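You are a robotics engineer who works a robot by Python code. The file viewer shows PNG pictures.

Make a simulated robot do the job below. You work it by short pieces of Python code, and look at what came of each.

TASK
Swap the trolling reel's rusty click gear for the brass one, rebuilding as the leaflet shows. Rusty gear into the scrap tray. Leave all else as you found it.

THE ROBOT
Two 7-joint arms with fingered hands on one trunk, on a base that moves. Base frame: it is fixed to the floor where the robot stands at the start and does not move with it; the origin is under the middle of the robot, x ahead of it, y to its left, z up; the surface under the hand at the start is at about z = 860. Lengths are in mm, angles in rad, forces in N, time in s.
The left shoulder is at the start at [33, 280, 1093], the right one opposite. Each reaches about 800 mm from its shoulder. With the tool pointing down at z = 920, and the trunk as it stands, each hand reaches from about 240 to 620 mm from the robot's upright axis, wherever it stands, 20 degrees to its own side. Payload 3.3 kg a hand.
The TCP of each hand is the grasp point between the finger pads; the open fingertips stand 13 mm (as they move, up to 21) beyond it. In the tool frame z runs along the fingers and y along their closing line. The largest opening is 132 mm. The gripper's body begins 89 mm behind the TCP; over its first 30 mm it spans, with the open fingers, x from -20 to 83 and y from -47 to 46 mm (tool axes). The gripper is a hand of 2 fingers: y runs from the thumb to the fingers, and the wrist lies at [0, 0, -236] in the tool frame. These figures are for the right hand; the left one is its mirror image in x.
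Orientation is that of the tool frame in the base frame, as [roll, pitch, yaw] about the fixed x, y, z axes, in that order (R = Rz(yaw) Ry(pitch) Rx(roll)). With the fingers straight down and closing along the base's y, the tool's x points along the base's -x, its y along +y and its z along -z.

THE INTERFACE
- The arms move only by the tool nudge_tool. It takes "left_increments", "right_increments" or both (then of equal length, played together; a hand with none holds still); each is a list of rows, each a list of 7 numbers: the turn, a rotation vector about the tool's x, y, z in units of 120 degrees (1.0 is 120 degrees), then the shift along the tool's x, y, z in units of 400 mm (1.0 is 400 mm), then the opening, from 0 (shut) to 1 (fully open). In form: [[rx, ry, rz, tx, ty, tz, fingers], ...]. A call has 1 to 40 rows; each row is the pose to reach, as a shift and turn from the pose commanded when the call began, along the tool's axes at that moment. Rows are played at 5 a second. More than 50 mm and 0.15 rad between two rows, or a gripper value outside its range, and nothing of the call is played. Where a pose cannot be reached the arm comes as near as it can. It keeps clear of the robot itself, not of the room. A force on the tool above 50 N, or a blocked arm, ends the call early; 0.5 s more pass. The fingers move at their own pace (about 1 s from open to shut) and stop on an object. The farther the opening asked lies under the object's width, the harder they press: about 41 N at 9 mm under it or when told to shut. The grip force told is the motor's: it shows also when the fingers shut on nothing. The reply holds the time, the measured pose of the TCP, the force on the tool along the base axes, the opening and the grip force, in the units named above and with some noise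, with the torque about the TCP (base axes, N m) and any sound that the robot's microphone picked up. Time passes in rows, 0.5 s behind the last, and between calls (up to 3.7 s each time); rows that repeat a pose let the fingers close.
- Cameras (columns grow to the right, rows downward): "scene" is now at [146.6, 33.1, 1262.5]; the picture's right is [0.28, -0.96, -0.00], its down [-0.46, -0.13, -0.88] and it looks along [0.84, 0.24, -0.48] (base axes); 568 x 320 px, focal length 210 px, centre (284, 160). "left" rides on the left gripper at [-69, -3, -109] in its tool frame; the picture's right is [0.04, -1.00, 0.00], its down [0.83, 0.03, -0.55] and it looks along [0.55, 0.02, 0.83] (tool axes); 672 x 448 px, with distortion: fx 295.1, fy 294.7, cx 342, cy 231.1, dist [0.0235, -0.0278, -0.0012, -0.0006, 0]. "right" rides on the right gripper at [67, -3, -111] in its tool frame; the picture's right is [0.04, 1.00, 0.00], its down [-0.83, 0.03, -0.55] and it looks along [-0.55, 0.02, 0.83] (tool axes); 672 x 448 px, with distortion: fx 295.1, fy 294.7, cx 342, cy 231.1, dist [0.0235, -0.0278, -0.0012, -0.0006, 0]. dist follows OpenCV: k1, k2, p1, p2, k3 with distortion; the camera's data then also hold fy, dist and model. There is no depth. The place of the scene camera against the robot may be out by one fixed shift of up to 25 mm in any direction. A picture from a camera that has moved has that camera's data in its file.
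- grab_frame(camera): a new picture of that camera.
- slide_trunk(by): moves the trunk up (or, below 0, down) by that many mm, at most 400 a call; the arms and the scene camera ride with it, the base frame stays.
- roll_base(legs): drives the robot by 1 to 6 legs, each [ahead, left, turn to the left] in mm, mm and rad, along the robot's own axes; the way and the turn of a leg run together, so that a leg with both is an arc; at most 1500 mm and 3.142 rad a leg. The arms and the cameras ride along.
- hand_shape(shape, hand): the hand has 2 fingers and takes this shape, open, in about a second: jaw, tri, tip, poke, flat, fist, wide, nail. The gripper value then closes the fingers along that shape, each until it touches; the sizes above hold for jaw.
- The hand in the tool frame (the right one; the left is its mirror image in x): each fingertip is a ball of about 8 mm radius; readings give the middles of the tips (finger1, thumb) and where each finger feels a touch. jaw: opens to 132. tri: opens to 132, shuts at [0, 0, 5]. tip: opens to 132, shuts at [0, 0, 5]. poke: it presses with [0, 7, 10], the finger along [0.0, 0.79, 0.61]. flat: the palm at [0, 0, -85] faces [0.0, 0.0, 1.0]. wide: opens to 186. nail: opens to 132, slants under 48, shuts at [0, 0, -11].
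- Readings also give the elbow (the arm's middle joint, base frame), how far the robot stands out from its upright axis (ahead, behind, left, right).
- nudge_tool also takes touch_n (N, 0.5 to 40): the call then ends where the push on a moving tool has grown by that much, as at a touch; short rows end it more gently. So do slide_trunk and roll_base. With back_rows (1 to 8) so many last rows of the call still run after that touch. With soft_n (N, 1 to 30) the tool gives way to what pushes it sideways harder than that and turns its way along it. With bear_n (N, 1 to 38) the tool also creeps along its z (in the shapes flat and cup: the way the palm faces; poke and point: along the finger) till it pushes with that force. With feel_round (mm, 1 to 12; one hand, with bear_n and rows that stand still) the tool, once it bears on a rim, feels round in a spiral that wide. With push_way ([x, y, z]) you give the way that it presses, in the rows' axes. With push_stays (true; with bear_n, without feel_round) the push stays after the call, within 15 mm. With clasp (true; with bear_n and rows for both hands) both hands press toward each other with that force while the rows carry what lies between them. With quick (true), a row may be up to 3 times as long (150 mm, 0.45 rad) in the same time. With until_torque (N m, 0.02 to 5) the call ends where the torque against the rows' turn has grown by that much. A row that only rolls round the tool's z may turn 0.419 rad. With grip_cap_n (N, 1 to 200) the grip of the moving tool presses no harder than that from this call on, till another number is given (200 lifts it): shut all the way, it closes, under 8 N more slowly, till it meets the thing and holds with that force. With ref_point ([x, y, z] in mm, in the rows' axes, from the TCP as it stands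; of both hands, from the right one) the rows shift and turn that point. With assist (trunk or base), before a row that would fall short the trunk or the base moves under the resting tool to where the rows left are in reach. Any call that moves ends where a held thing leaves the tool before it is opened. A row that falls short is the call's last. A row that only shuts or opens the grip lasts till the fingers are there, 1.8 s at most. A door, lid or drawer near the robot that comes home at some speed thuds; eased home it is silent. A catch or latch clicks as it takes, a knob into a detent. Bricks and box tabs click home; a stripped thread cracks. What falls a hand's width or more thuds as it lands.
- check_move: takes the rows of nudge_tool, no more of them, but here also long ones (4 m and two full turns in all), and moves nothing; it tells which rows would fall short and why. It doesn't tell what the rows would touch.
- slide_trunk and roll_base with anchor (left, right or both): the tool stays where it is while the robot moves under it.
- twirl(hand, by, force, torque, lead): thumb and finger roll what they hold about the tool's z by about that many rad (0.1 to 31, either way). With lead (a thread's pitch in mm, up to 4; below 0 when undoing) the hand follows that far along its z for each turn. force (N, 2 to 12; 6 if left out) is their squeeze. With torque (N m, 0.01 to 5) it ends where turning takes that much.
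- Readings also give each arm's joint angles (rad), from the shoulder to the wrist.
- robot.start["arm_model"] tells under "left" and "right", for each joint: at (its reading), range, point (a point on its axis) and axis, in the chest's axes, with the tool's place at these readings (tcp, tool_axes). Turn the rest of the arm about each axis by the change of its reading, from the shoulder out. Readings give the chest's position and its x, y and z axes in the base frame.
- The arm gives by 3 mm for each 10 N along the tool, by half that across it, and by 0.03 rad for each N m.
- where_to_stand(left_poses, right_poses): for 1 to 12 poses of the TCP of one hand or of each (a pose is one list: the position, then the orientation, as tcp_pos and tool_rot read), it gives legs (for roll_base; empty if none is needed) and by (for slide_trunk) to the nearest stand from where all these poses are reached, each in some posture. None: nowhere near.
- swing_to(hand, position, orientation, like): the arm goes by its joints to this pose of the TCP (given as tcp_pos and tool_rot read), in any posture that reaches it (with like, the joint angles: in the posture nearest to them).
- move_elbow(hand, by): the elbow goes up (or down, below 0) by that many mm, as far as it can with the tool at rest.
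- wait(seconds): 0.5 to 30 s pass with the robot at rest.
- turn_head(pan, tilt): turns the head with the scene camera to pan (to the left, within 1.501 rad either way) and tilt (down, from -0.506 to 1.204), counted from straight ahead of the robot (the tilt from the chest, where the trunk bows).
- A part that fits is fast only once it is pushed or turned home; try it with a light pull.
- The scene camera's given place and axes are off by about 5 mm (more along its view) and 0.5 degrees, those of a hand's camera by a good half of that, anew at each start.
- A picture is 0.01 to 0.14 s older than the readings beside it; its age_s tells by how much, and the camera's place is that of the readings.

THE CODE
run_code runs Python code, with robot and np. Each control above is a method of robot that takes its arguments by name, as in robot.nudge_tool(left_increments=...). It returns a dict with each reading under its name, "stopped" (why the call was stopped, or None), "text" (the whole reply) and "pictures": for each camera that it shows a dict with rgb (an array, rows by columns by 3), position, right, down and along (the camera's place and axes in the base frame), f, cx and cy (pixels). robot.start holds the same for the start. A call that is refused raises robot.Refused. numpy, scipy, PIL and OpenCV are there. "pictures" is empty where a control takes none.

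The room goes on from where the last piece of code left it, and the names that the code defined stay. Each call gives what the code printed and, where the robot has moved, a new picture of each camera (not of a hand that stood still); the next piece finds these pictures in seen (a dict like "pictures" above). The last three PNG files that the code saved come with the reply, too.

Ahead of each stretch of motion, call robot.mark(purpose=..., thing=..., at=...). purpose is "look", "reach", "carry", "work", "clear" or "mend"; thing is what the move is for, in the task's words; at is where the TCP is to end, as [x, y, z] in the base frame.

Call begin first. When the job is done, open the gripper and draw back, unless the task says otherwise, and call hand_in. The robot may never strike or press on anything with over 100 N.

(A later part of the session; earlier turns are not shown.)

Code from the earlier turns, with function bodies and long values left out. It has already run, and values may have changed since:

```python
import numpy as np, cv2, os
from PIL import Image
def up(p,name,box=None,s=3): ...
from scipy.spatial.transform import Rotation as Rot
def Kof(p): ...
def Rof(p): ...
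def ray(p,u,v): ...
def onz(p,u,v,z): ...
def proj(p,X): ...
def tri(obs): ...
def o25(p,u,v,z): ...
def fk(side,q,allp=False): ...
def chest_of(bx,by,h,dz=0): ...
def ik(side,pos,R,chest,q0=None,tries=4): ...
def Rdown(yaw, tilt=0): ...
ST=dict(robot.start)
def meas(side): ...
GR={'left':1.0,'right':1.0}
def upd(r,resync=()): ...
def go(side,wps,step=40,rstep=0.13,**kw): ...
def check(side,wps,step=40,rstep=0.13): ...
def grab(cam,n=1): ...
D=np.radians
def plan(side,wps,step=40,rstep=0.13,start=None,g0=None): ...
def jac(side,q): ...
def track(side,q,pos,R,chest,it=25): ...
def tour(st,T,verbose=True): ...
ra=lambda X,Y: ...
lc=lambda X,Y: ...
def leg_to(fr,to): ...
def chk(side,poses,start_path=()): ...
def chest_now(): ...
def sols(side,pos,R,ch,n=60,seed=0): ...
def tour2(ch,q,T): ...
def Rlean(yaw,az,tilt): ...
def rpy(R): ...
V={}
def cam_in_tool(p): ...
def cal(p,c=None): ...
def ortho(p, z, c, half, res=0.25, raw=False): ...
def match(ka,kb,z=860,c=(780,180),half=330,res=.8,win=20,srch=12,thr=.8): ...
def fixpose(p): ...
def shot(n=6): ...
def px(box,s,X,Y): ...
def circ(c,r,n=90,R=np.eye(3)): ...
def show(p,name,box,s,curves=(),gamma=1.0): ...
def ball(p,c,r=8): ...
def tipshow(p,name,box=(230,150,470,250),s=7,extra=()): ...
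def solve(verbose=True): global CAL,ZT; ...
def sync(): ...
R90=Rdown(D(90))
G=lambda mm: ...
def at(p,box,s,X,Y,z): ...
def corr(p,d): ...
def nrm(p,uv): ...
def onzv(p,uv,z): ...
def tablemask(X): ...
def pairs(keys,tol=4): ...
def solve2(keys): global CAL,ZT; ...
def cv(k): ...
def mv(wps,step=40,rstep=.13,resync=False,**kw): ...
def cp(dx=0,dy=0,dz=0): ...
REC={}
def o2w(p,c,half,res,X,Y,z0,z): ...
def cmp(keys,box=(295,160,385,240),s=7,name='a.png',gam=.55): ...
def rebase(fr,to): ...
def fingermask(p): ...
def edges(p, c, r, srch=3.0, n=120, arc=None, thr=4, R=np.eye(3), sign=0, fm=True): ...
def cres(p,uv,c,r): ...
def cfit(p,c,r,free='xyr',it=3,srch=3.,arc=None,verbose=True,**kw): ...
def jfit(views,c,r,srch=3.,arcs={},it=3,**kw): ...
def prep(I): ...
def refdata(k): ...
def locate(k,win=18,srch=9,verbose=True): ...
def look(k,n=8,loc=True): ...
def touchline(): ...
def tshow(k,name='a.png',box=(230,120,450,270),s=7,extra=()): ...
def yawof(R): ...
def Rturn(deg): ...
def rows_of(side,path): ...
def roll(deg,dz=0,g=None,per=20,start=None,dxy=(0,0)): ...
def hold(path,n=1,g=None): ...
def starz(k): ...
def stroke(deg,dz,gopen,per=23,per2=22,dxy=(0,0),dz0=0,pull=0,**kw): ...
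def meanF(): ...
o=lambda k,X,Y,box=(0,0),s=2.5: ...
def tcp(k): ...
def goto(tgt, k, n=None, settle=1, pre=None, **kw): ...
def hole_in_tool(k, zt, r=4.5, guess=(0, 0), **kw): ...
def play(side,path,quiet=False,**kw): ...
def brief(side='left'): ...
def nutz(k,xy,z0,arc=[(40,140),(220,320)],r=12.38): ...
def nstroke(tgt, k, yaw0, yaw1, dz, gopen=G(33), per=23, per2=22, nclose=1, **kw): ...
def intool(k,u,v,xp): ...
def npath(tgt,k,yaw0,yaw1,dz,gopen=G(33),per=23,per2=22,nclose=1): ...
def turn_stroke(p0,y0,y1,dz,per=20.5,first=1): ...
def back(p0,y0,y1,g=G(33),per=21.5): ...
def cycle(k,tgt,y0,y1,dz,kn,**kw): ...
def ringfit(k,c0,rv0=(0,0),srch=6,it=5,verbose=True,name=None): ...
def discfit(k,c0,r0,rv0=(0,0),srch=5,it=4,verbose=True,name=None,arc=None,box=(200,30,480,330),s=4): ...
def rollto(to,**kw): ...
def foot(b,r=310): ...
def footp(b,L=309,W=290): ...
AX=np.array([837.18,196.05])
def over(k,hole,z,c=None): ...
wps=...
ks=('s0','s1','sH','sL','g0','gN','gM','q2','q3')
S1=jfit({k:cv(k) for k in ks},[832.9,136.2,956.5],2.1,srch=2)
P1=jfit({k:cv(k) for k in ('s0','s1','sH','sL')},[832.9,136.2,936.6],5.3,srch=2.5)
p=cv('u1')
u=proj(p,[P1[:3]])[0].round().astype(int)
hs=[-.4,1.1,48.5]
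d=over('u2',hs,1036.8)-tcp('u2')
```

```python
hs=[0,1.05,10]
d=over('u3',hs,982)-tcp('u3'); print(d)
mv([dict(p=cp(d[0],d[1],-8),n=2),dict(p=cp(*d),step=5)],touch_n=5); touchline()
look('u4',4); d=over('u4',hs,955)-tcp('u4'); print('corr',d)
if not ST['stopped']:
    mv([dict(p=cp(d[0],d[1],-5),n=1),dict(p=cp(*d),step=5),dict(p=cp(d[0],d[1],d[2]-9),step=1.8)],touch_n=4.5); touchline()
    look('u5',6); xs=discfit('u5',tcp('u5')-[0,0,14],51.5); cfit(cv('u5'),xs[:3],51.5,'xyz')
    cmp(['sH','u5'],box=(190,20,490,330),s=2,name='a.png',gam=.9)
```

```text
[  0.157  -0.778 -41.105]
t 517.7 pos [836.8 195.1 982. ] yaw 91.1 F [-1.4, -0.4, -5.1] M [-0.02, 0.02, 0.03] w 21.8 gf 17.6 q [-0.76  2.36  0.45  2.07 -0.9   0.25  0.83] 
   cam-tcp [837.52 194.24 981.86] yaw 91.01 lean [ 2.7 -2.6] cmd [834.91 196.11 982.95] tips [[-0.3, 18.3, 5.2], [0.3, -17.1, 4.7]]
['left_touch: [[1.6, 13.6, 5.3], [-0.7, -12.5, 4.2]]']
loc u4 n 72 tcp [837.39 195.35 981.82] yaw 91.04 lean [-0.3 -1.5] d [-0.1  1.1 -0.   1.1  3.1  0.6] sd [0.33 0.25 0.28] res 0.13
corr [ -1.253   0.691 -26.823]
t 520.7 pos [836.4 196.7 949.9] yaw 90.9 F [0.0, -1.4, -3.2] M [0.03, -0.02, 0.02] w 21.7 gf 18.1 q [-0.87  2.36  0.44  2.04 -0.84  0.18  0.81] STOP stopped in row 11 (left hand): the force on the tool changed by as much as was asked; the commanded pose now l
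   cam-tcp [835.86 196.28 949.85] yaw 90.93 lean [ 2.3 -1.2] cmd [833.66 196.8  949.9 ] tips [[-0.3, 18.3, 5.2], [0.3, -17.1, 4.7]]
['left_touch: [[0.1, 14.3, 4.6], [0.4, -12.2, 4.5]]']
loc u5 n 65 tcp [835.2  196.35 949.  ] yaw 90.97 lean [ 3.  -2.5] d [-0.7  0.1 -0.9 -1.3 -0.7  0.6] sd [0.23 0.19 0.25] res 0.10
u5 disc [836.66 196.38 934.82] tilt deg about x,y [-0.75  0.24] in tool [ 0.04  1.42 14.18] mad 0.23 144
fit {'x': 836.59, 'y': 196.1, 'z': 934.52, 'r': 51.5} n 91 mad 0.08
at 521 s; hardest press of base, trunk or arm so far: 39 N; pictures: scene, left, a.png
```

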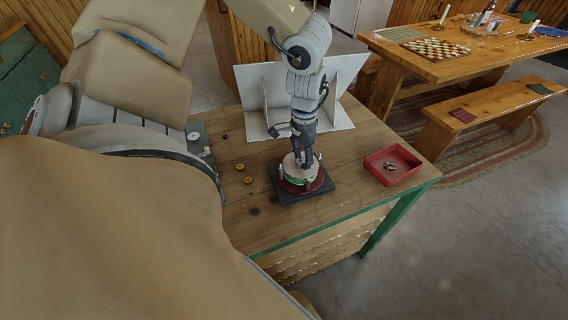

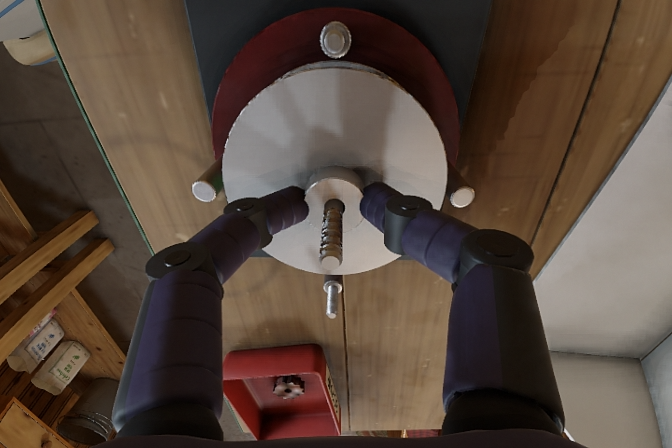

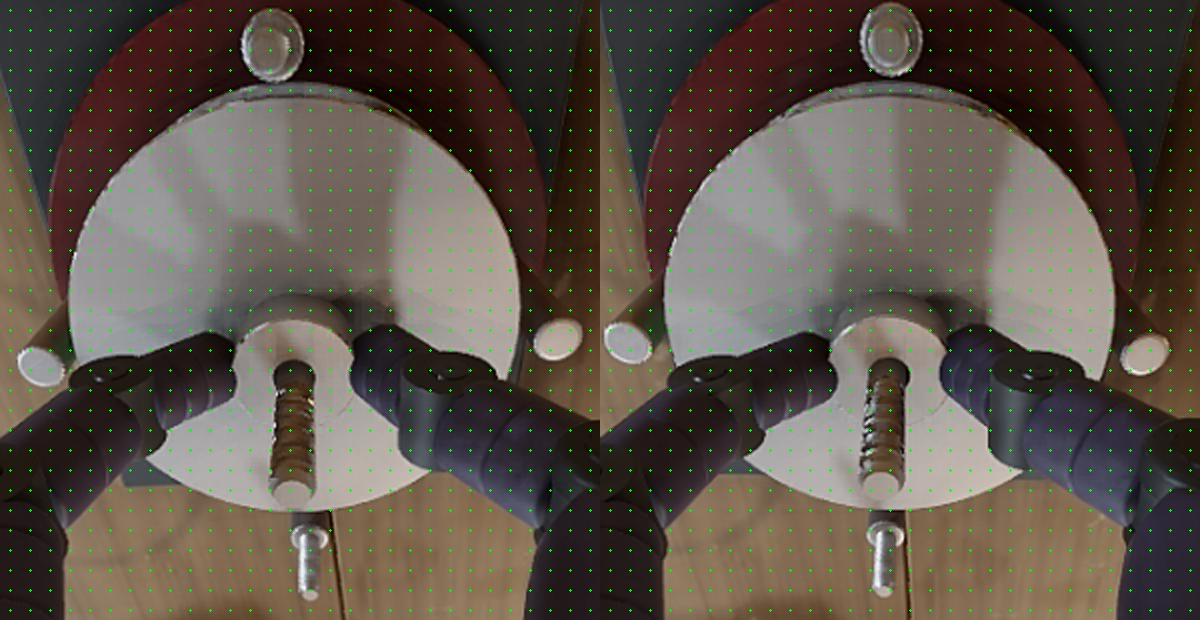

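```python
robot.mark(purpose='clear',thing='spool',at=[*AX,1010])
mv([dict(p=cp(.6,0,-.5),g=G(40),n=1),dict(p=cp(1.2,0,14),n=1),dict(p=cp(1.2,0,60),n=2),dict(n=1)],grip_cap_n=11)
look('u6',6); xs=discfit('u6',[837,196,934.5],51.5); cfit(cv('u6'),xs[:3],51.5,'xyz')
Image.fromarray(V['u6']['rgb']).resize((1344,896),Image.BICUBIC).save('a.png')
RK=REC['ring']['c']; print(RK)
robot.mark(purpose='reach',thing='red ring',at=[RK[0],RK[1],881.5])
r=robot.hand_shape(shape='wide',hand='left'); upd(r); GR['left']=1.0
wps=[dict(p=[812,70,1003],R=R90),dict(p=[765,-80,950],g=.88),dict(p=[RK[0]-1,RK[1],900],g=.85,step=25),dict(n=1)]
if check('left',wps).startswith('every'):
    mv(wps,step=45)
    look('v0',6); xr=ringfit('v0',RK,(0,0),name='b.png')
```

```text
t 522.6 pos [ 837.   196.9 1010.1] yaw 90.9 F [0.1, 0.4, 0.1] M [0.0, -0.01, 0.0] w 40.0 gf 0.0 q [-0.67  2.37  0.45  2.08 -0.94  0.33  0.82] 
   cam-tcp [ 838.84  197.8  1008.66] yaw 91.08 lean [ 2.8 -1.1] cmd [ 834.86  196.8  1009.9 ] tips [[-0.2, 28.2, 6.1], [-0.4, -28.8, 5.5]]
loc u6 n 66 tcp [ 836.9   196.07 1009.82] yaw 91.03 lean [ 1.6 -0.5] d [-1.9 -1.7  1.2  0.6  1.2 -1. ] sd [0.36 0.3  0.29] res 0.12
u6 disc [836.73 196.17 934.72] tilt deg about x,y [-0.5  -0.19] in tool [ 0.15 -0.28 75.1 ] mad 0.18 150
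fit {'x': 836.78, 'y': 196.05, 'z': 934.58, 'r': 51.5} n 99 mad 0.12
[ 753.862 -115.75   884.314]
every row is in reach
left fingertips at the last pose, as now bent (base frame): [[856.0, -117.0, 911.0], [654.0, -117.0, 913.0]]
t 526.4 pos [ 756.3 -118.   900.7] yaw 90.1 F [-0.8, -0.2, 0.3] M [0.01, 0.0, -0.03] w 157.6 gf 0.0 q [ 0.61  2.15 -1.61  2.27 -0.57 -0.11 -0.2 ] 
   cam-tcp [ 756.05 -117.6   899.99] yaw 90.20 lean [ 2.3 -3.6] cmd [ 752.86 -115.75  900.  ] tips [[0.6, 86.1, -2.2], [-0.6, -87.5, -2.6]]
loc v0 n 34 tcp [ 755.36 -116.91  900.17] yaw 90.20 lean [ 2.3 -2.6] d [-0.7  0.7  0.2  1.   0.   0. ] sd [0.26 0.24 0.3 ] res 0.18
v0 ring [ 753.86 -115.82  884.55] tilt deg about x,y [-0.11  0.01] in tool [ 1.14 -1.53 15.61] mad 0.22 [114, 114]
at 526 s; hardest press of base, trunk or arm so far: 39 N; pictures: scene, left, a.png, b.png
```

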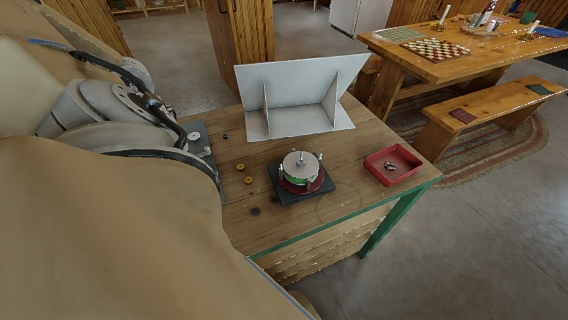

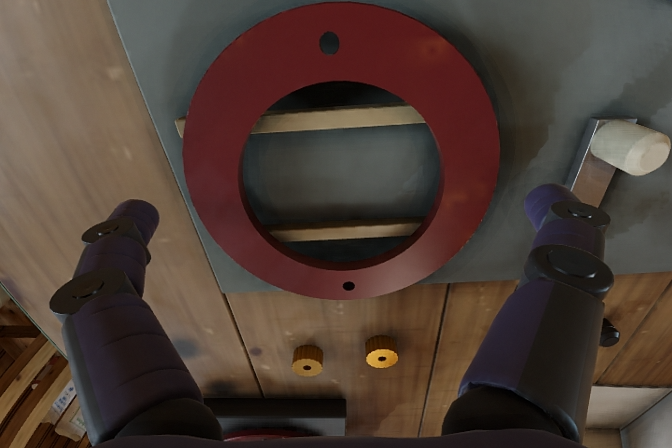

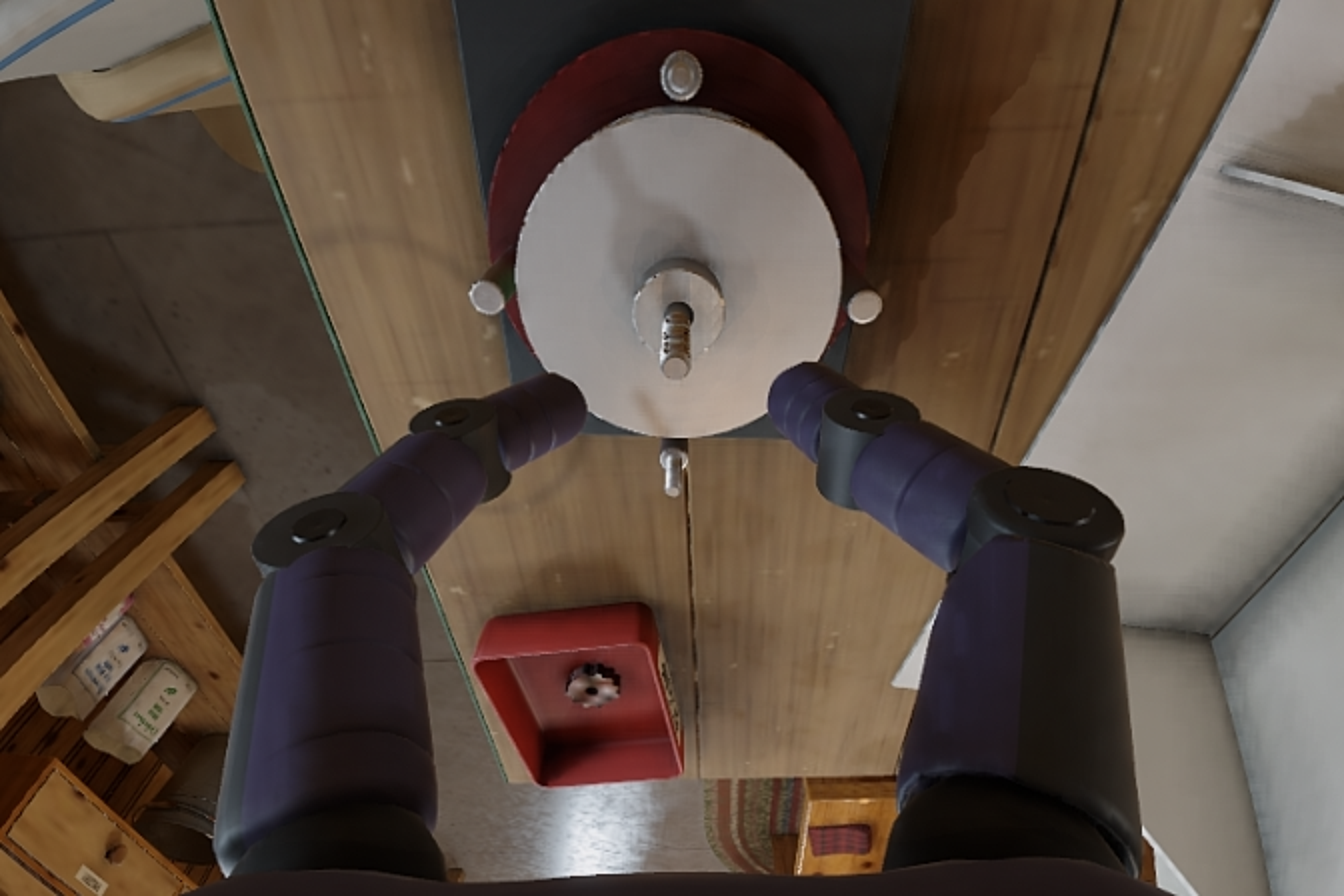

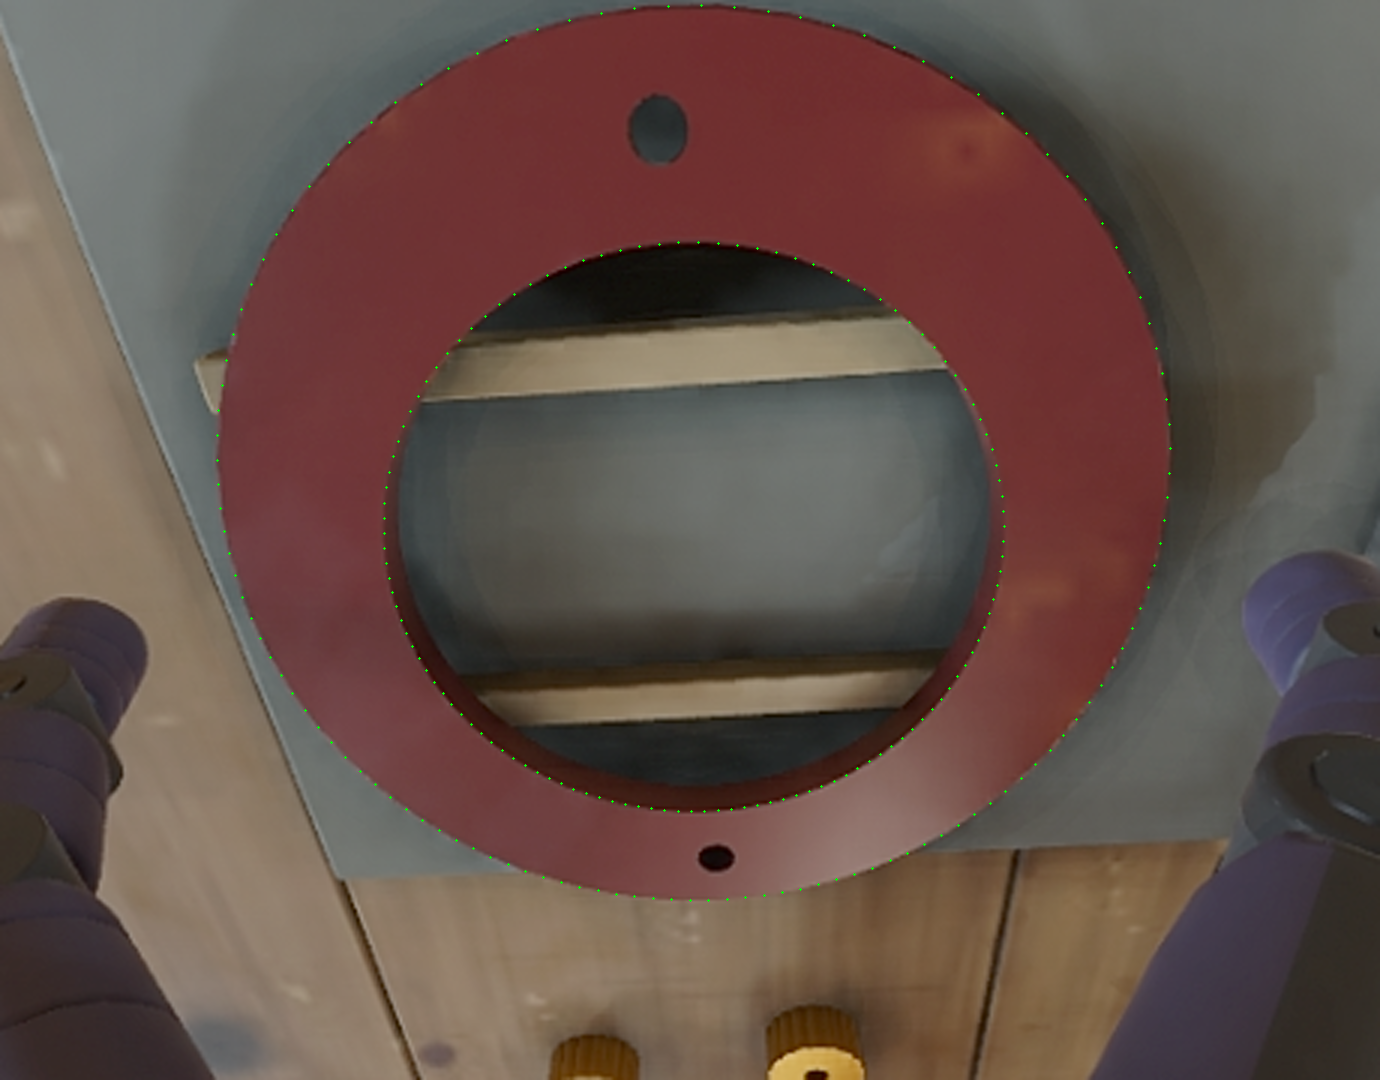

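```python
d=xr[:3]+[0,0,-3.0]-tcp('v0')
mv([dict(p=cp(*d),g=.82,n=3),dict(n=1)])
look('vG',4); xr=ringfit('vG',xr[:3],(0,0)); d=xr[:3]+[0,0,-3.0]-tcp('vG'); print(d)
mv(([dict(p=cp(*d),n=1)] if np.linalg.norm(d)>.6 else [])+[dict(g=0,n=1),dict(n=1)],grip_cap_n=11); touchline()
look('vH',4); xr=ringfit('vH',xr[:3],(0,0),name='a.png')
def holes(k,x,ang,verbose=True):
    p=cv(k); Rr=Rot.from_rotvec([x[3],x[4],0]).as_matrix(); out=[]
    for sg in(-1,1):
        c=x[:3]+Rr@(sg*60*np.array([np.cos(D(ang)),np.sin(D(ang)),0])); c,r,uv=cfit(p,c,3.7,'xyr',srch=4,fm=False,verbose=verbose); out.append(c)
    a=np.degrees(np.arctan2(*(out[1]-out[0])[[1,0]])); print('hole line %.2f'%a,'pitch %.2f'%np.linalg.norm(out[1]-out[0]),'mid',((out[0]+out[1])/2).round(2)); return out,a
holes('vH',xr,91.7)
S2=jfit({k:cv(k) for k in('s0','s1','sH','u5','u6','g0','gN','r1','rG')},[840.3,255.9,956],2.2,srch=2)
for k in('s0','s1','sH','u5','u6','g0','g1','gM'):
    try:
        a,_,_=cfit(cv(k),[834.2,136.3,955.6],2.0,'xy',srch=1.5,verbose=False); b,_,_=cfit(cv(k),[840.3,255.9,955.6],2.0,'xy',srch=1.5,verbose=False); print(k,a.round(2),b.round(2),'%.2f'%np.degrees(np.arctan2(*(b-a)[[1,0]])))
    except Exception as e: print(k,'-')
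```

```text
t 527.5 pos [ 755.3 -116.3  880.4] yaw 90.3 F [0.0, -0.6, -0.9] M [-0.01, -0.02, 0.02] w 152.4 gf 0.0 q [ 0.61  2.08 -1.65  2.23 -0.54 -0.15 -0.21] 
   cam-tcp [ 754.89 -116.02  880.14] yaw 90.24 lean [ 2.1 -2.9] cmd [ 751.37 -114.66  881.38] tips [[-0.4, 84.4, -1.3], [0.1, -85.2, -0.2]]
loc vG n 20 tcp [ 753.62 -115.77  880.6 ] yaw 90.25 lean [ 3.  -2.8] d [-1.3  0.3  0.5  0.1 -0.9  0.3] sd [0.27 0.28 0.31] res 0.22
vG ring [ 753.82 -116.08  884.61] tilt deg about x,y [-0.06 -0.02] in tool [-0.33  0.21 -4.01] mad 0.21 [104, 116]
[ 0.198 -0.316  1.016]
t 529.0 pos [ 754.1 -115.   880.4] yaw 90.0 F [-0.9, 0.6, 1.9] M [0.03, 0.07, -0.05] w 139.7 gf 11.1 q [ 0.61  2.09 -1.65  2.23 -0.54 -0.15 -0.21] 
   | left_mean force: [0.11, 0.09, 1.04]
   cam-tcp [ 755.1  -115.59  880.76] yaw 90.16 lean [ 0.5 -2.6] cmd [ 751.56 -114.98  882.4 ] tips [[-0.4, 78.1, 3.7], [-0.4, -77.8, 2.3]]
['left_touch: [[0.7, 71.8, -3.2], [-0.3, -72.2, -3.5]]']
loc vH n 21 tcp [ 754.02 -115.43  881.58] yaw 90.18 lean [ 1.  -2.1] d [-1.1  0.2  0.8  0.4 -0.5  0.3] sd [0.25 0.23 0.28] res 0.23
vH ring [ 753.94 -115.9   884.47] tilt deg about x,y [-0.04  0.04] in tool [-0.48 -0.09 -2.89] mad 0.22 [99, 116]
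fit {'x': 755.99, 'y': -176.02, 'z': 884.51, 'r': 3.59} n 119 mad 0.04
fit {'x': 751.9, 'y': -55.6, 'z': 884.43, 'r': 3.55} n 120 mad 0.06
hole line 91.94 pitch 120.49 mid [ 753.94 -115.81  884.47]
jfit [840.24 255.77 956.66   2.01] mad [0.15, 0.05, 0.1, 0.07, 0.2, 0.08, 0.09, 0.08]
s0 [834.51 136.27 955.6 ] [840.28 256.53 955.6 ] 87.26
s1 [833.84 136.57 955.6 ] [840.36 256.99 955.6 ] 86.90
sH [833.82 136.25 955.6 ] [840.42 257.12 955.6 ] 86.88
u5 [834.3 136.4 955.6] [840.24 257.05 955.6 ] 87.18
u6 [834.33 136.35 955.6 ] [840.58 256.53 955.6 ] 87.03
g0 [834.36 136.13 955.6 ] [840.01 256.51 955.6 ] 87.32
g1 [833.67 135.93 955.6 ] [839.49 257.06 955.6 ] 87.25
gM [833.73 135.98 955.6 ] [839.8  256.71 955.6 ] 87.12
at 529 s; hardest press of base, trunk or arm so far: 39 N; pictures: scene, left, a.png
```

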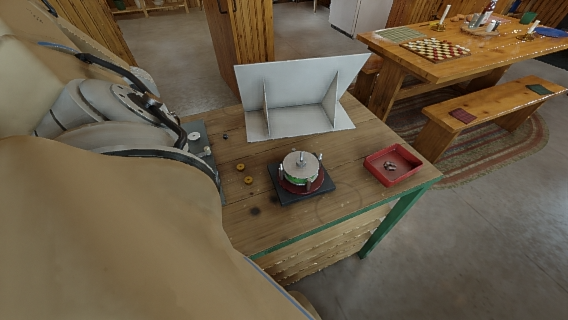

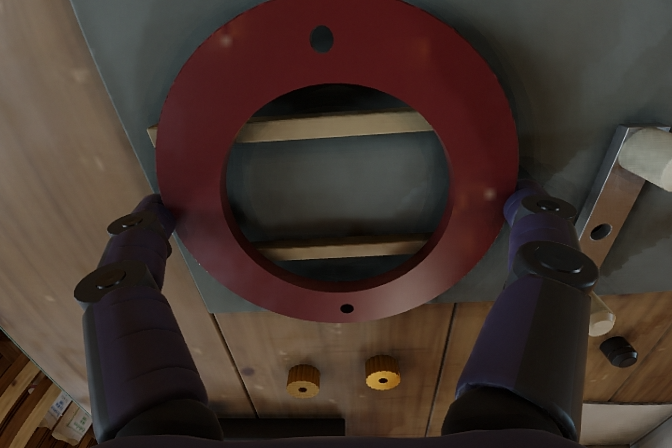

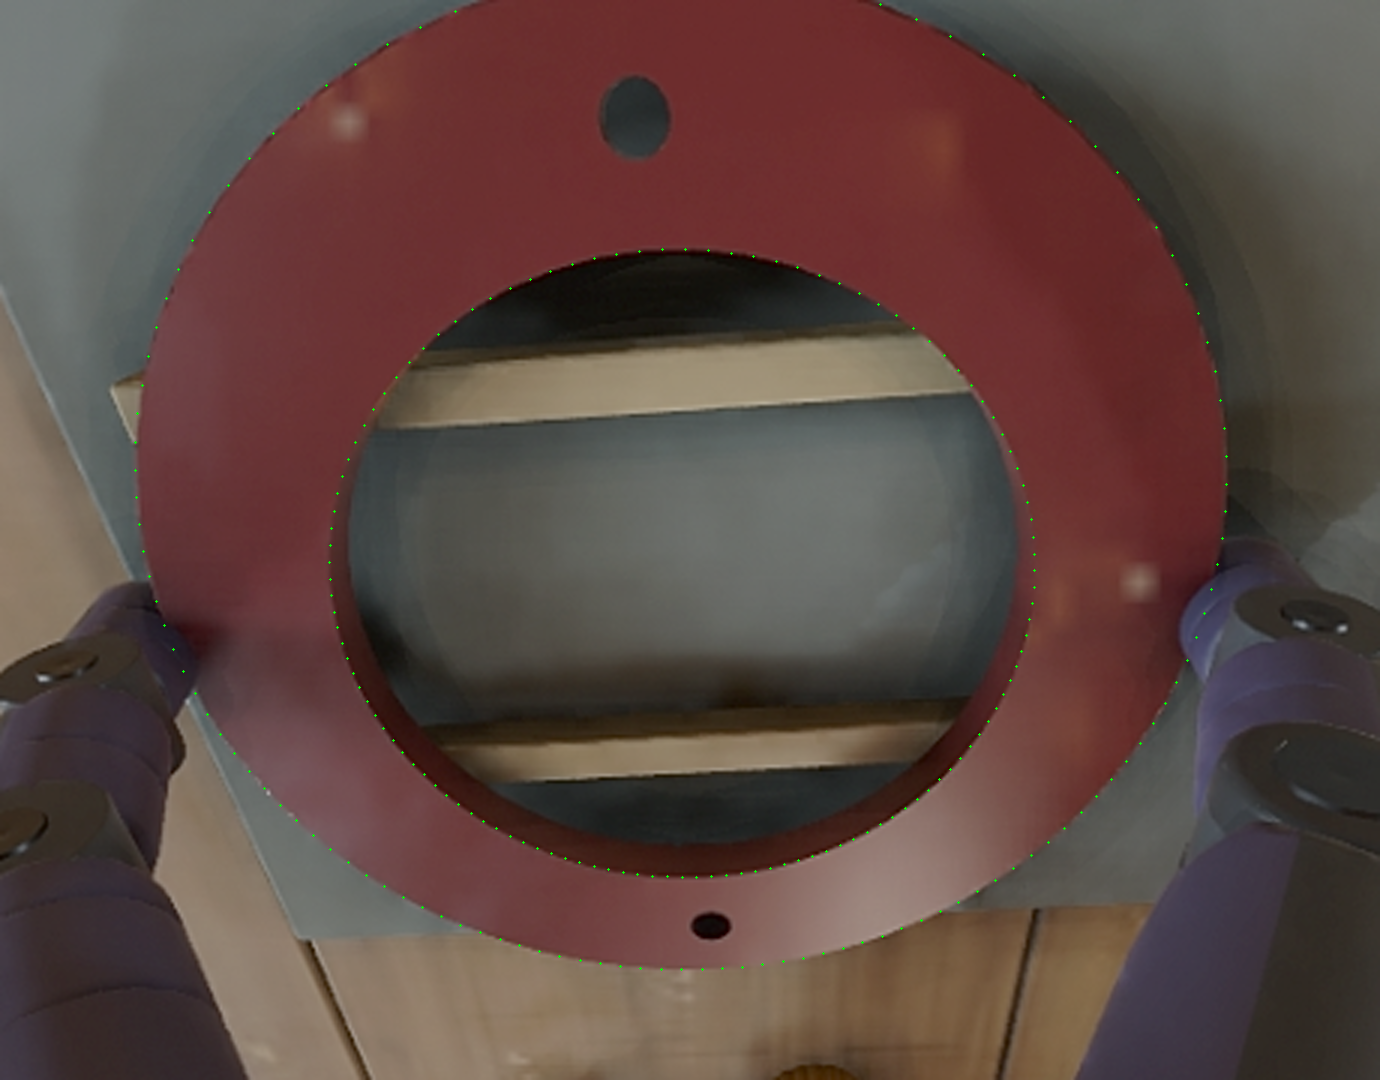

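```python
robot.mark(purpose='carry',thing='red ring',at=[*AX,941.5])
R85=Rdown(D(85.3))
wps=[dict(p=cp(0,0,7),n=2),dict(p=cp(2,4,40),n=2),dict(p=[775,-30,985],R=Rdown(D(88.5)),step=32),dict(p=[808,75,1006],R=Rdown(D(86.5)),step=32),dict(p=[835.5,196.8,1003],R=R85,step=28),dict(p=[835.5,196.8,969],step=12),dict(n=1)]
if check('left',wps).startswith('every'):
    mv(wps); touchline()
    look('v1',6); xr=ringfit('v1',tcp('v1')+[0,0,2],(0,0),name='a.png'); hh,ha=holes('v1',xr,87.15)
```

```text
every row is in reach
left fingertips at the last pose, as now bent (base frame): [[915.0, 190.0, 964.0], [760.0, 202.0, 965.0]]
t 533.3 pos [837.  193.6 966. ] yaw 85.1 F [0.4, -0.4, -1.9] M [0.04, 0.0, 0.0] w 139.1 gf 10.6 q [-0.79  2.38  0.42  2.06 -0.85  0.22  0.73] 
   cam-tcp [837.18 195.26 964.77] yaw 85.19 lean [ 2.4 -4.1] cmd [835.5 196.8 969. ] tips [[-0.4, 78.1, 3.7], [-0.1, -78.4, 3.0]]
['left_touch: [[1.1, 72.1, -2.2], [-1.0, -70.9, -2.7]]']
loc v1 n 40 tcp [836.18 195.37 965.68] yaw 85.20 lean [ 1.5 -1.9] d [-1.   0.1  0.9  2.2  0.9  0.2] sd [0.35 0.33 0.37] res 0.22
v1 ring [836.37 194.92 967.44] tilt deg about x,y [ 1.03 -0.29] in tool [-0.43  0.23 -1.76] mad 0.20 [100, 110]
fit {'x': 833.15, 'y': 134.69, 'z': 966.35, 'r': 3.12} n 114 mad 0.09
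fit {'x': 839.3, 'y': 255.18, 'z': 968.52, 'r': 3.58} n 120 mad 0.07
hole line 87.08 pitch 120.67 mid [836.22 194.93 967.44]
at 533 s; hardest press of base, trunk or arm so far: 39 N; pictures: scene, left, a.png
```

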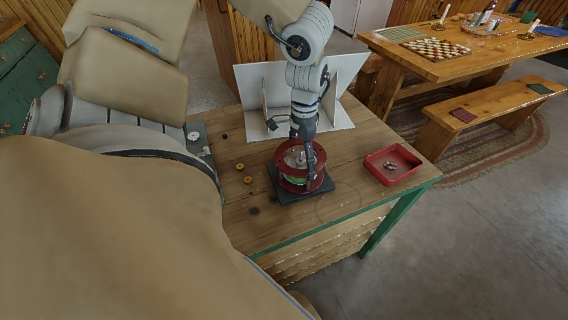

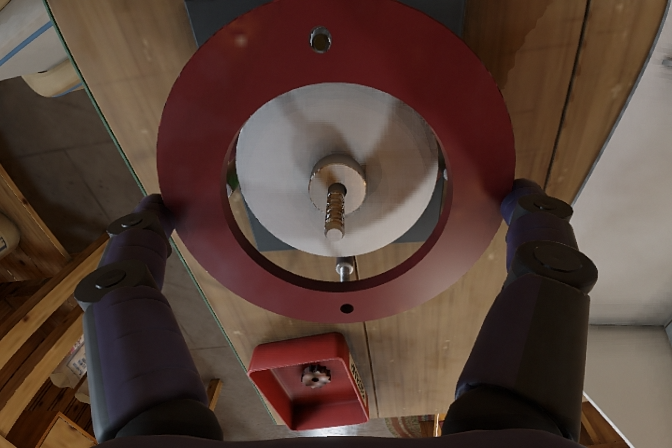

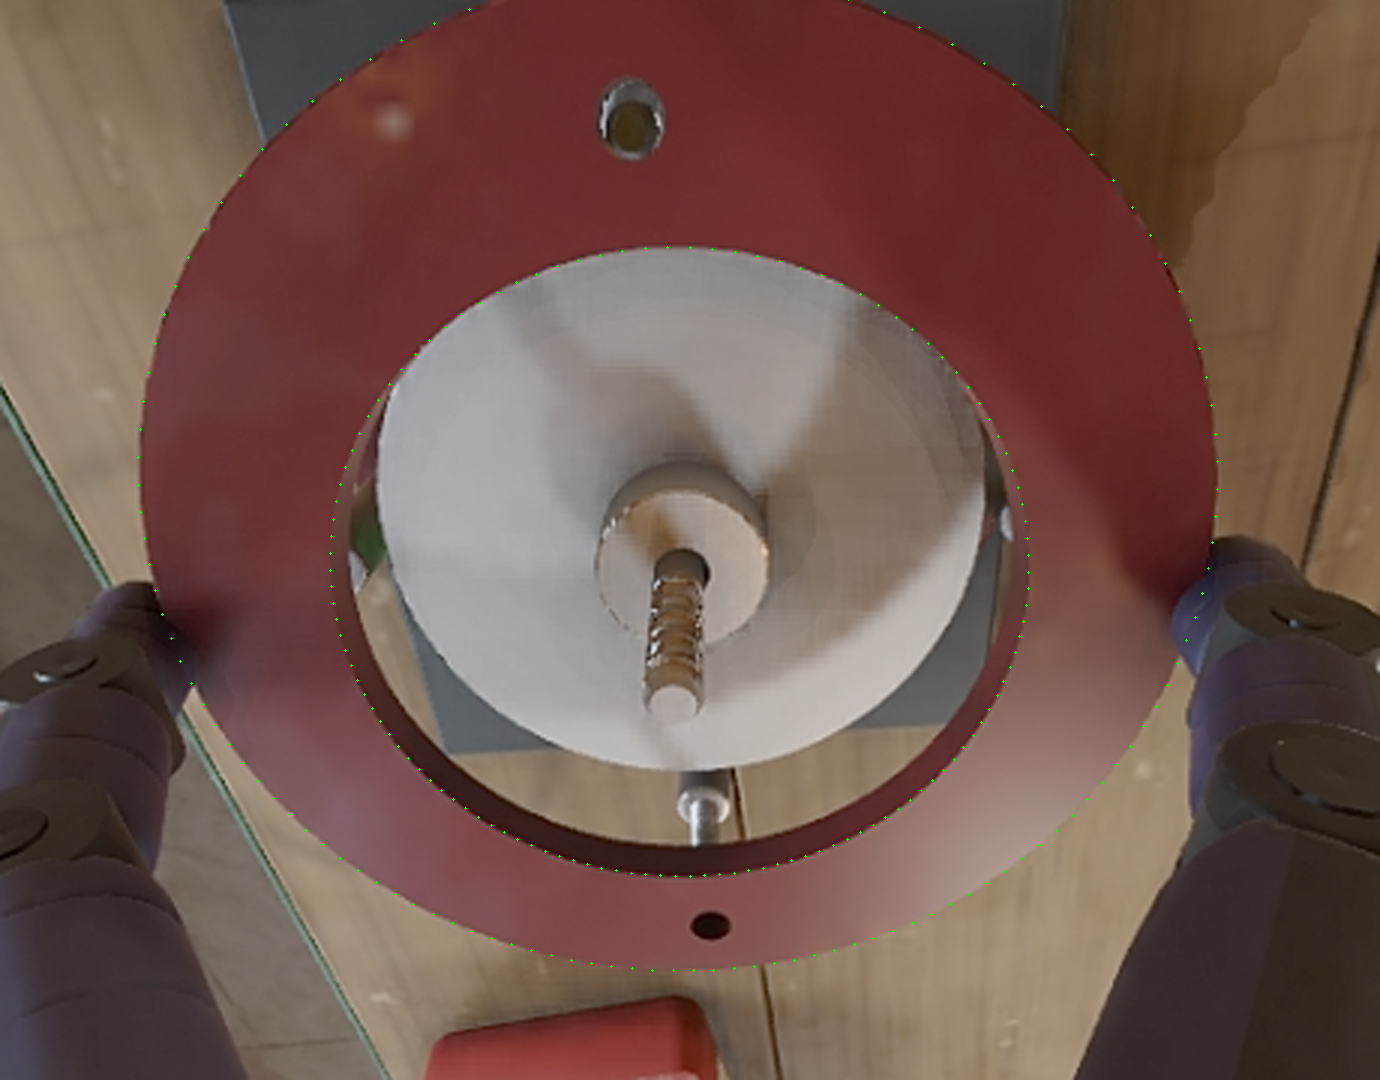

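```python
a,_,_=cfit(cv('v1'),[*AX,985.62],2.98,'xy',srch=2)
d=a[:2]+[0,.05]-xr[:2]; print(d)
mv([dict(p=cp(d[0],d[1],-.5),n=1),dict(n=1)])
look('v2',6); xr=ringfit('v2',xr[:3]+[*d,-.5],xr[3:]); a,_,_=cfit(cv('v2'),[*AX,985.62],2.98,'xy',srch=2); d=a[:2]+[0,.05]-xr[:2]; print('corr',d)
if np.linalg.norm(d)<1.5:
    mv([dict(p=cp(d[0],d[1],-.7),n=1),dict(p=cp(d[0],d[1],-11),step=1.8)],touch_n=2.5); touchline()
    look('v3',6); xr=ringfit('v3',tcp('v3')+[0,0,1.8],xr[3:],name='a.png'); a,_,_=cfit(cv('v3'),[*AX,985.62],2.98,'xy',srch=2)
```

```text
fit {'x': 837.15, 'y': 195.57, 'z': 985.62, 'r': 2.98} n 115 mad 0.10
[0.78  0.695]
t 533.9 pos [836.2 196.2 966.1] yaw 85.2 F [0.7, -1.3, -1.8] M [0.0, 0.0, 0.02] w 139.1 gf 11.0 q [-0.79  2.38  0.42  2.06 -0.85  0.22  0.73] 
   cam-tcp [836.62 196.24 967.03] yaw 85.22 lean [ 0.3 -1.5] cmd [836.28 197.49 968.5 ] tips [[-0.4, 78.1, 3.7], [-0.1, -78.4, 3.0]]
loc v2 n 36 tcp [837.22 196.33 966.28] yaw 85.20 lean [ 0.9 -2.2] d [ 0.6  0.1 -0.8 -0.7 -0.6 -0.4] sd [0.34 0.28 0.33] res 0.14
v2 ring [837.42 195.88 968.05] tilt deg about x,y [ 1.02 -0.25] in tool [-0.44  0.23 -1.77] mad 0.20 [100, 111]
fit {'x': 837.09, 'y': 196.07, 'z': 985.62, 'r': 2.98} n 113 mad 0.08
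corr [-0.33   0.244]
t 535.4 pos [837.7 196.5 962.2] yaw 85.0 F [-0.5, -0.1, -1.2] M [-0.01, 0.01, 0.02] w 138.3 gf 10.9 q [-0.81  2.38  0.42  2.06 -0.84  0.21  0.73] STOP stopped in row 5 (left hand): the force on the tool changed by as much as was asked; the commanded pose now li
   cam-tcp [837.64 197.45 962.68] yaw 85.22 lean [ 1.3 -2.4] cmd [835.95 197.74 962.2 ] tips [[-1.0, 79.5, 2.4], [-0.4, -77.0, 3.8]]
['left_touch: [[1.7, 73.2, -1.2], [-1.0, -71.3, -2.3]]']
loc v3 n 47 tcp [837.67 197.02 961.94] yaw 85.15 lean [ 0.9 -1.9] d [ 0.  -0.4 -0.7  0.5  0.4 -1.2] sd [0.3  0.24 0.27] res 0.19
v3 ring [838.61 196.5  963.5 ] tilt deg about x,y [-0.09 -0.33] in tool [-0.44  0.99 -1.56] mad 0.22 [100, 113]
fit {'x': 837.14, 'y': 196.07, 'z': 985.62, 'r': 2.98} n 119 mad 0.05
at 535 s; hardest press of base, trunk or arm so far: 39 N; pictures: scene, left, a.png
```

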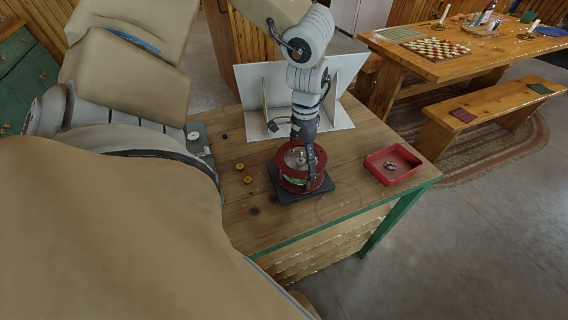

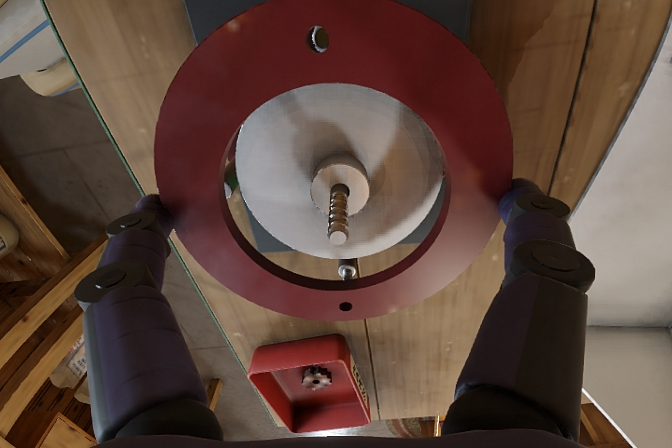

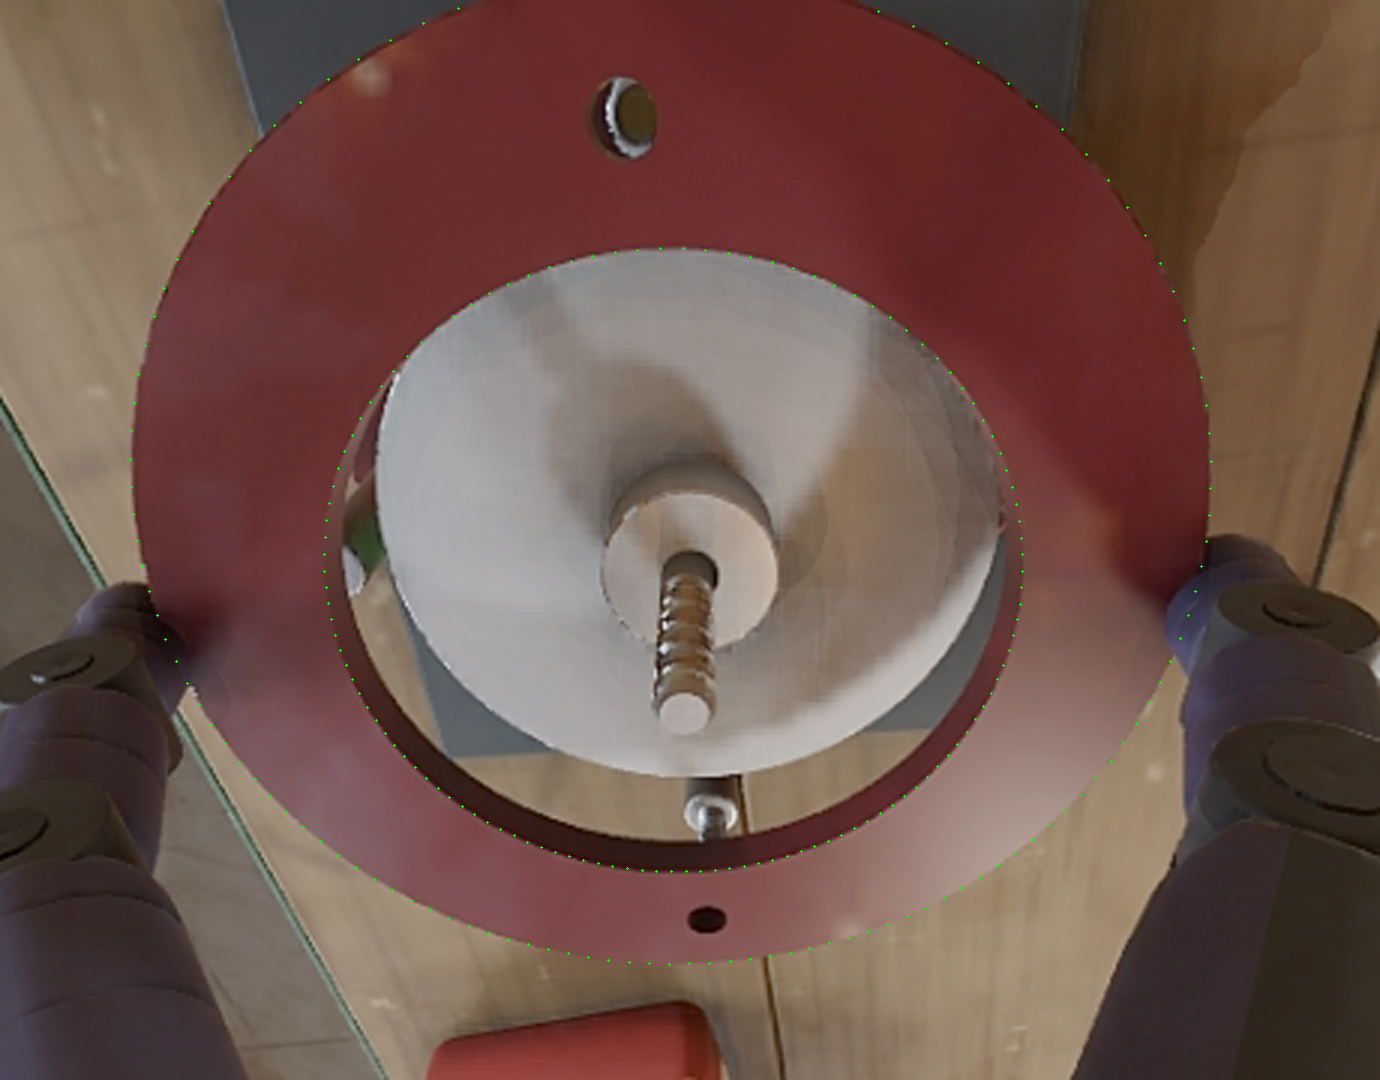

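```python
mv([dict(p=cp(-1.45,-.4,.3),n=1),dict(n=1)])
look('v4',6); xr=ringfit('v4',xr[:3]+[-1.4,-.4,.2],xr[3:]); a,_,_=cfit(cv('v4'),[*AX,985.62],2.98,'xy',srch=2); d=a[:2]+[0,.05]-xr[:2]; print('corr',d)
if np.linalg.norm(d)<1.5:
    mv([dict(p=cp(d[0],d[1],-.5),n=1),dict(p=cp(d[0],d[1],-8),step=1.9)],touch_n=3); touchline()
    look('v5',6); xr=ringfit('v5',tcp('v5')+[0,0,1.6],xr[3:],name='a.png'); a,_,_=cfit(cv('v5'),[*AX,985.62],2.98,'xy',srch=2)
```

```text
t 536.2 pos [836.2 196.7 963. ] yaw 85.0 F [-0.3, -0.3, -1.6] M [0.0, -0.03, -0.01] w 138.3 gf 11.3 q [-0.81  2.38  0.42  2.05 -0.84  0.22  0.73] 
   cam-tcp [836.03 196.52 962.43] yaw 85.19 lean [ 0.9 -1.7] cmd [834.5  197.34 962.5 ] tips [[-1.0, 79.5, 2.4], [-0.4, -77.0, 3.8]]
loc v4 n 41 tcp [836.58 197.03 962.45] yaw 85.19 lean [ 1.  -1.4] d [ 0.6  0.5  0.   0.3 -0.1  0.1] sd [0.31 0.24 0.27] res 0.12
v4 ring [837.62 196.5  963.87] tilt deg about x,y [ 1.31 -0.48] in tool [-0.44  1.09 -1.42] mad 0.24 [98, 116]
fit {'x': 837.19, 'y': 195.99, 'z': 985.62, 'r': 2.98} n 107 mad 0.06
corr [-0.437 -0.464]
t 537.6 pos [835.4 194.1 956.2] yaw 85.0 F [-0.1, 0.2, -2.1] M [0.0, -0.02, 0.01] w 138.3 gf 10.7 q [-0.83  2.38  0.41  2.05 -0.83  0.2   0.72] 
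   cam-tcp [835.84 196.15 954.93] yaw 85.25 lean [-0.1 -1.6] cmd [834.06 196.87 954.5 ] tips [[-1.0, 79.5, 2.4], [-0.4, -77.0, 3.8]]
['left_touch: [[0.8, 73.2, -1.4], [-1.1, -69.8, -1.7]]']
loc v5 n 49 tcp [835.75 195.91 955.1 ] yaw 85.18 lean [ 0.8 -1. ] d [-0.1 -0.2  0.2  0.5 -0.9 -1.1] sd [0.29 0.23 0.25] res 0.11
v5 ring [836.81 195.38 956.5 ] tilt deg about x,y [ 0.25 -0.38] in tool [-0.43  1.11 -1.4 ] mad 0.23 [100, 116]
fit {'x': 837.37, 'y': 195.89, 'z': 985.62, 'r': 2.98} n 102 mad 0.06
at 538 s; hardest press of base, trunk or arm so far: 39 N; pictures: scene, left, a.png
```

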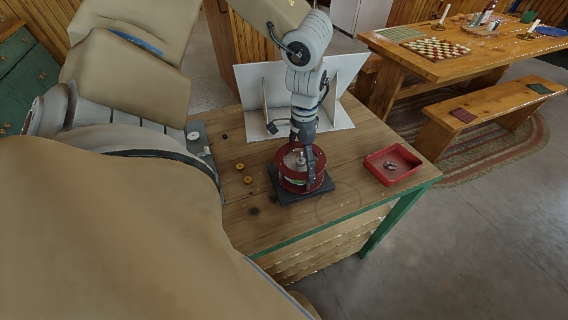

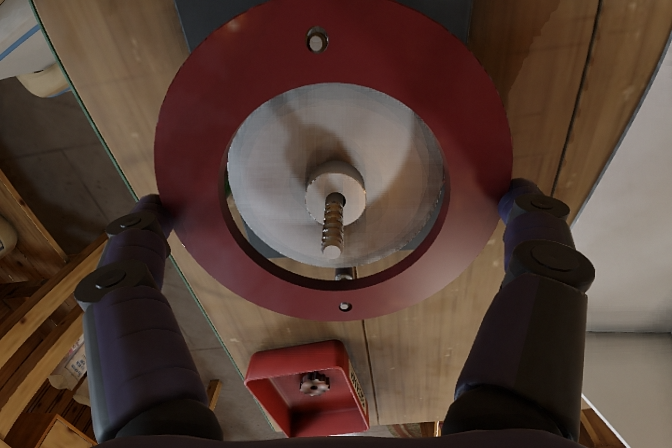

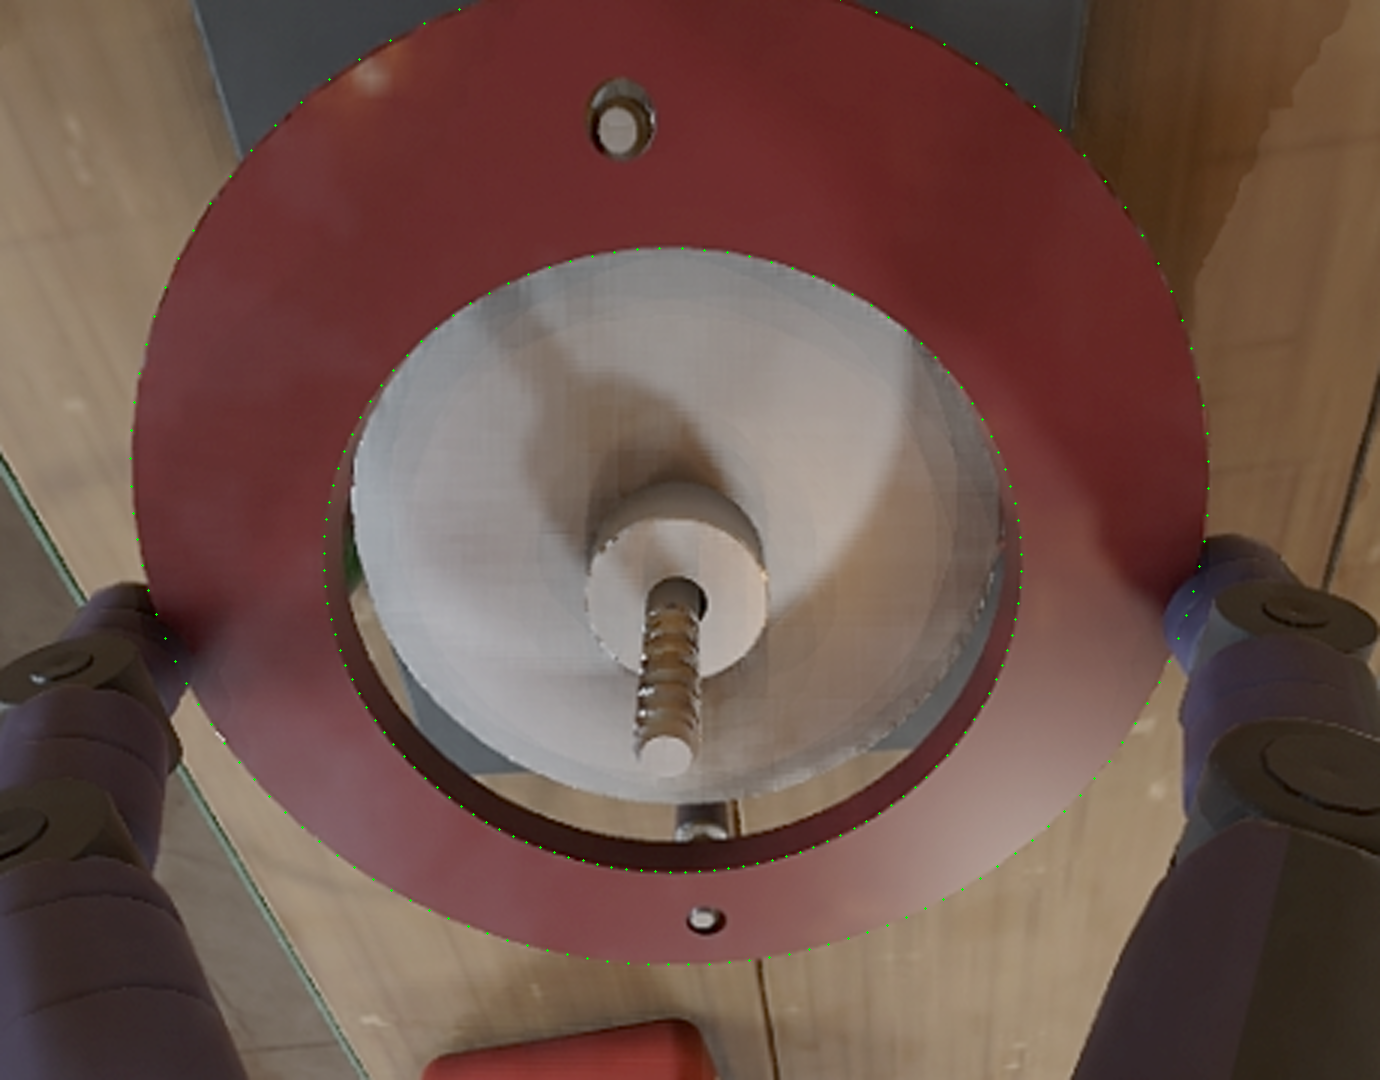

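```python
mv([dict(p=cp(.45,.5,-1.5),n=1),dict(p=cp(.45,.5,-15.5),step=2.4)],touch_n=3.5); touchline()
look('v6',6); xr=ringfit('v6',[837.2,196,943.8],(0,0),name='a.png')
```

```text
t 539.8 pos [836.2 195.9 941.7] yaw 85.0 F [-0.1, 0.1, -0.6] M [0.02, 0.12, 0.0] w 139.5 gf 11.5 q [-0.88  2.38  0.41  2.04 -0.8   0.17  0.72] STOP stopped in row 7 (left hand): the force on the tool changed by as much as was asked; the commanded pose now li
   cam-tcp [836.57 197.49 942.08] yaw 85.17 lean [-2.5 -2. ] cmd [834.51 197.37 941.7 ] tips [[-1.0, 79.5, 2.4], [-0.4, -77.0, 3.8]]
['left_touch: [[1.1, 71.9, -1.8], [-1.0, -70.8, -1.9]]']
loc v6 n 57 tcp [835.92 197.05 942.32] yaw 85.12 lean [-2.9 -1.8] d [-0.7 -0.4  0.2  0.2  0.4 -0.9] sd [0.25 0.19 0.19] res 0.20
v6 ring [836.5  196.6  943.97] tilt deg about x,y [-0.03  0.03] in tool [-0.41  0.62 -1.65] mad 0.22 [98, 116]
at 540 s; hardest press of base, trunk or arm so far: 39 N; pictures: scene, left, a.png
```

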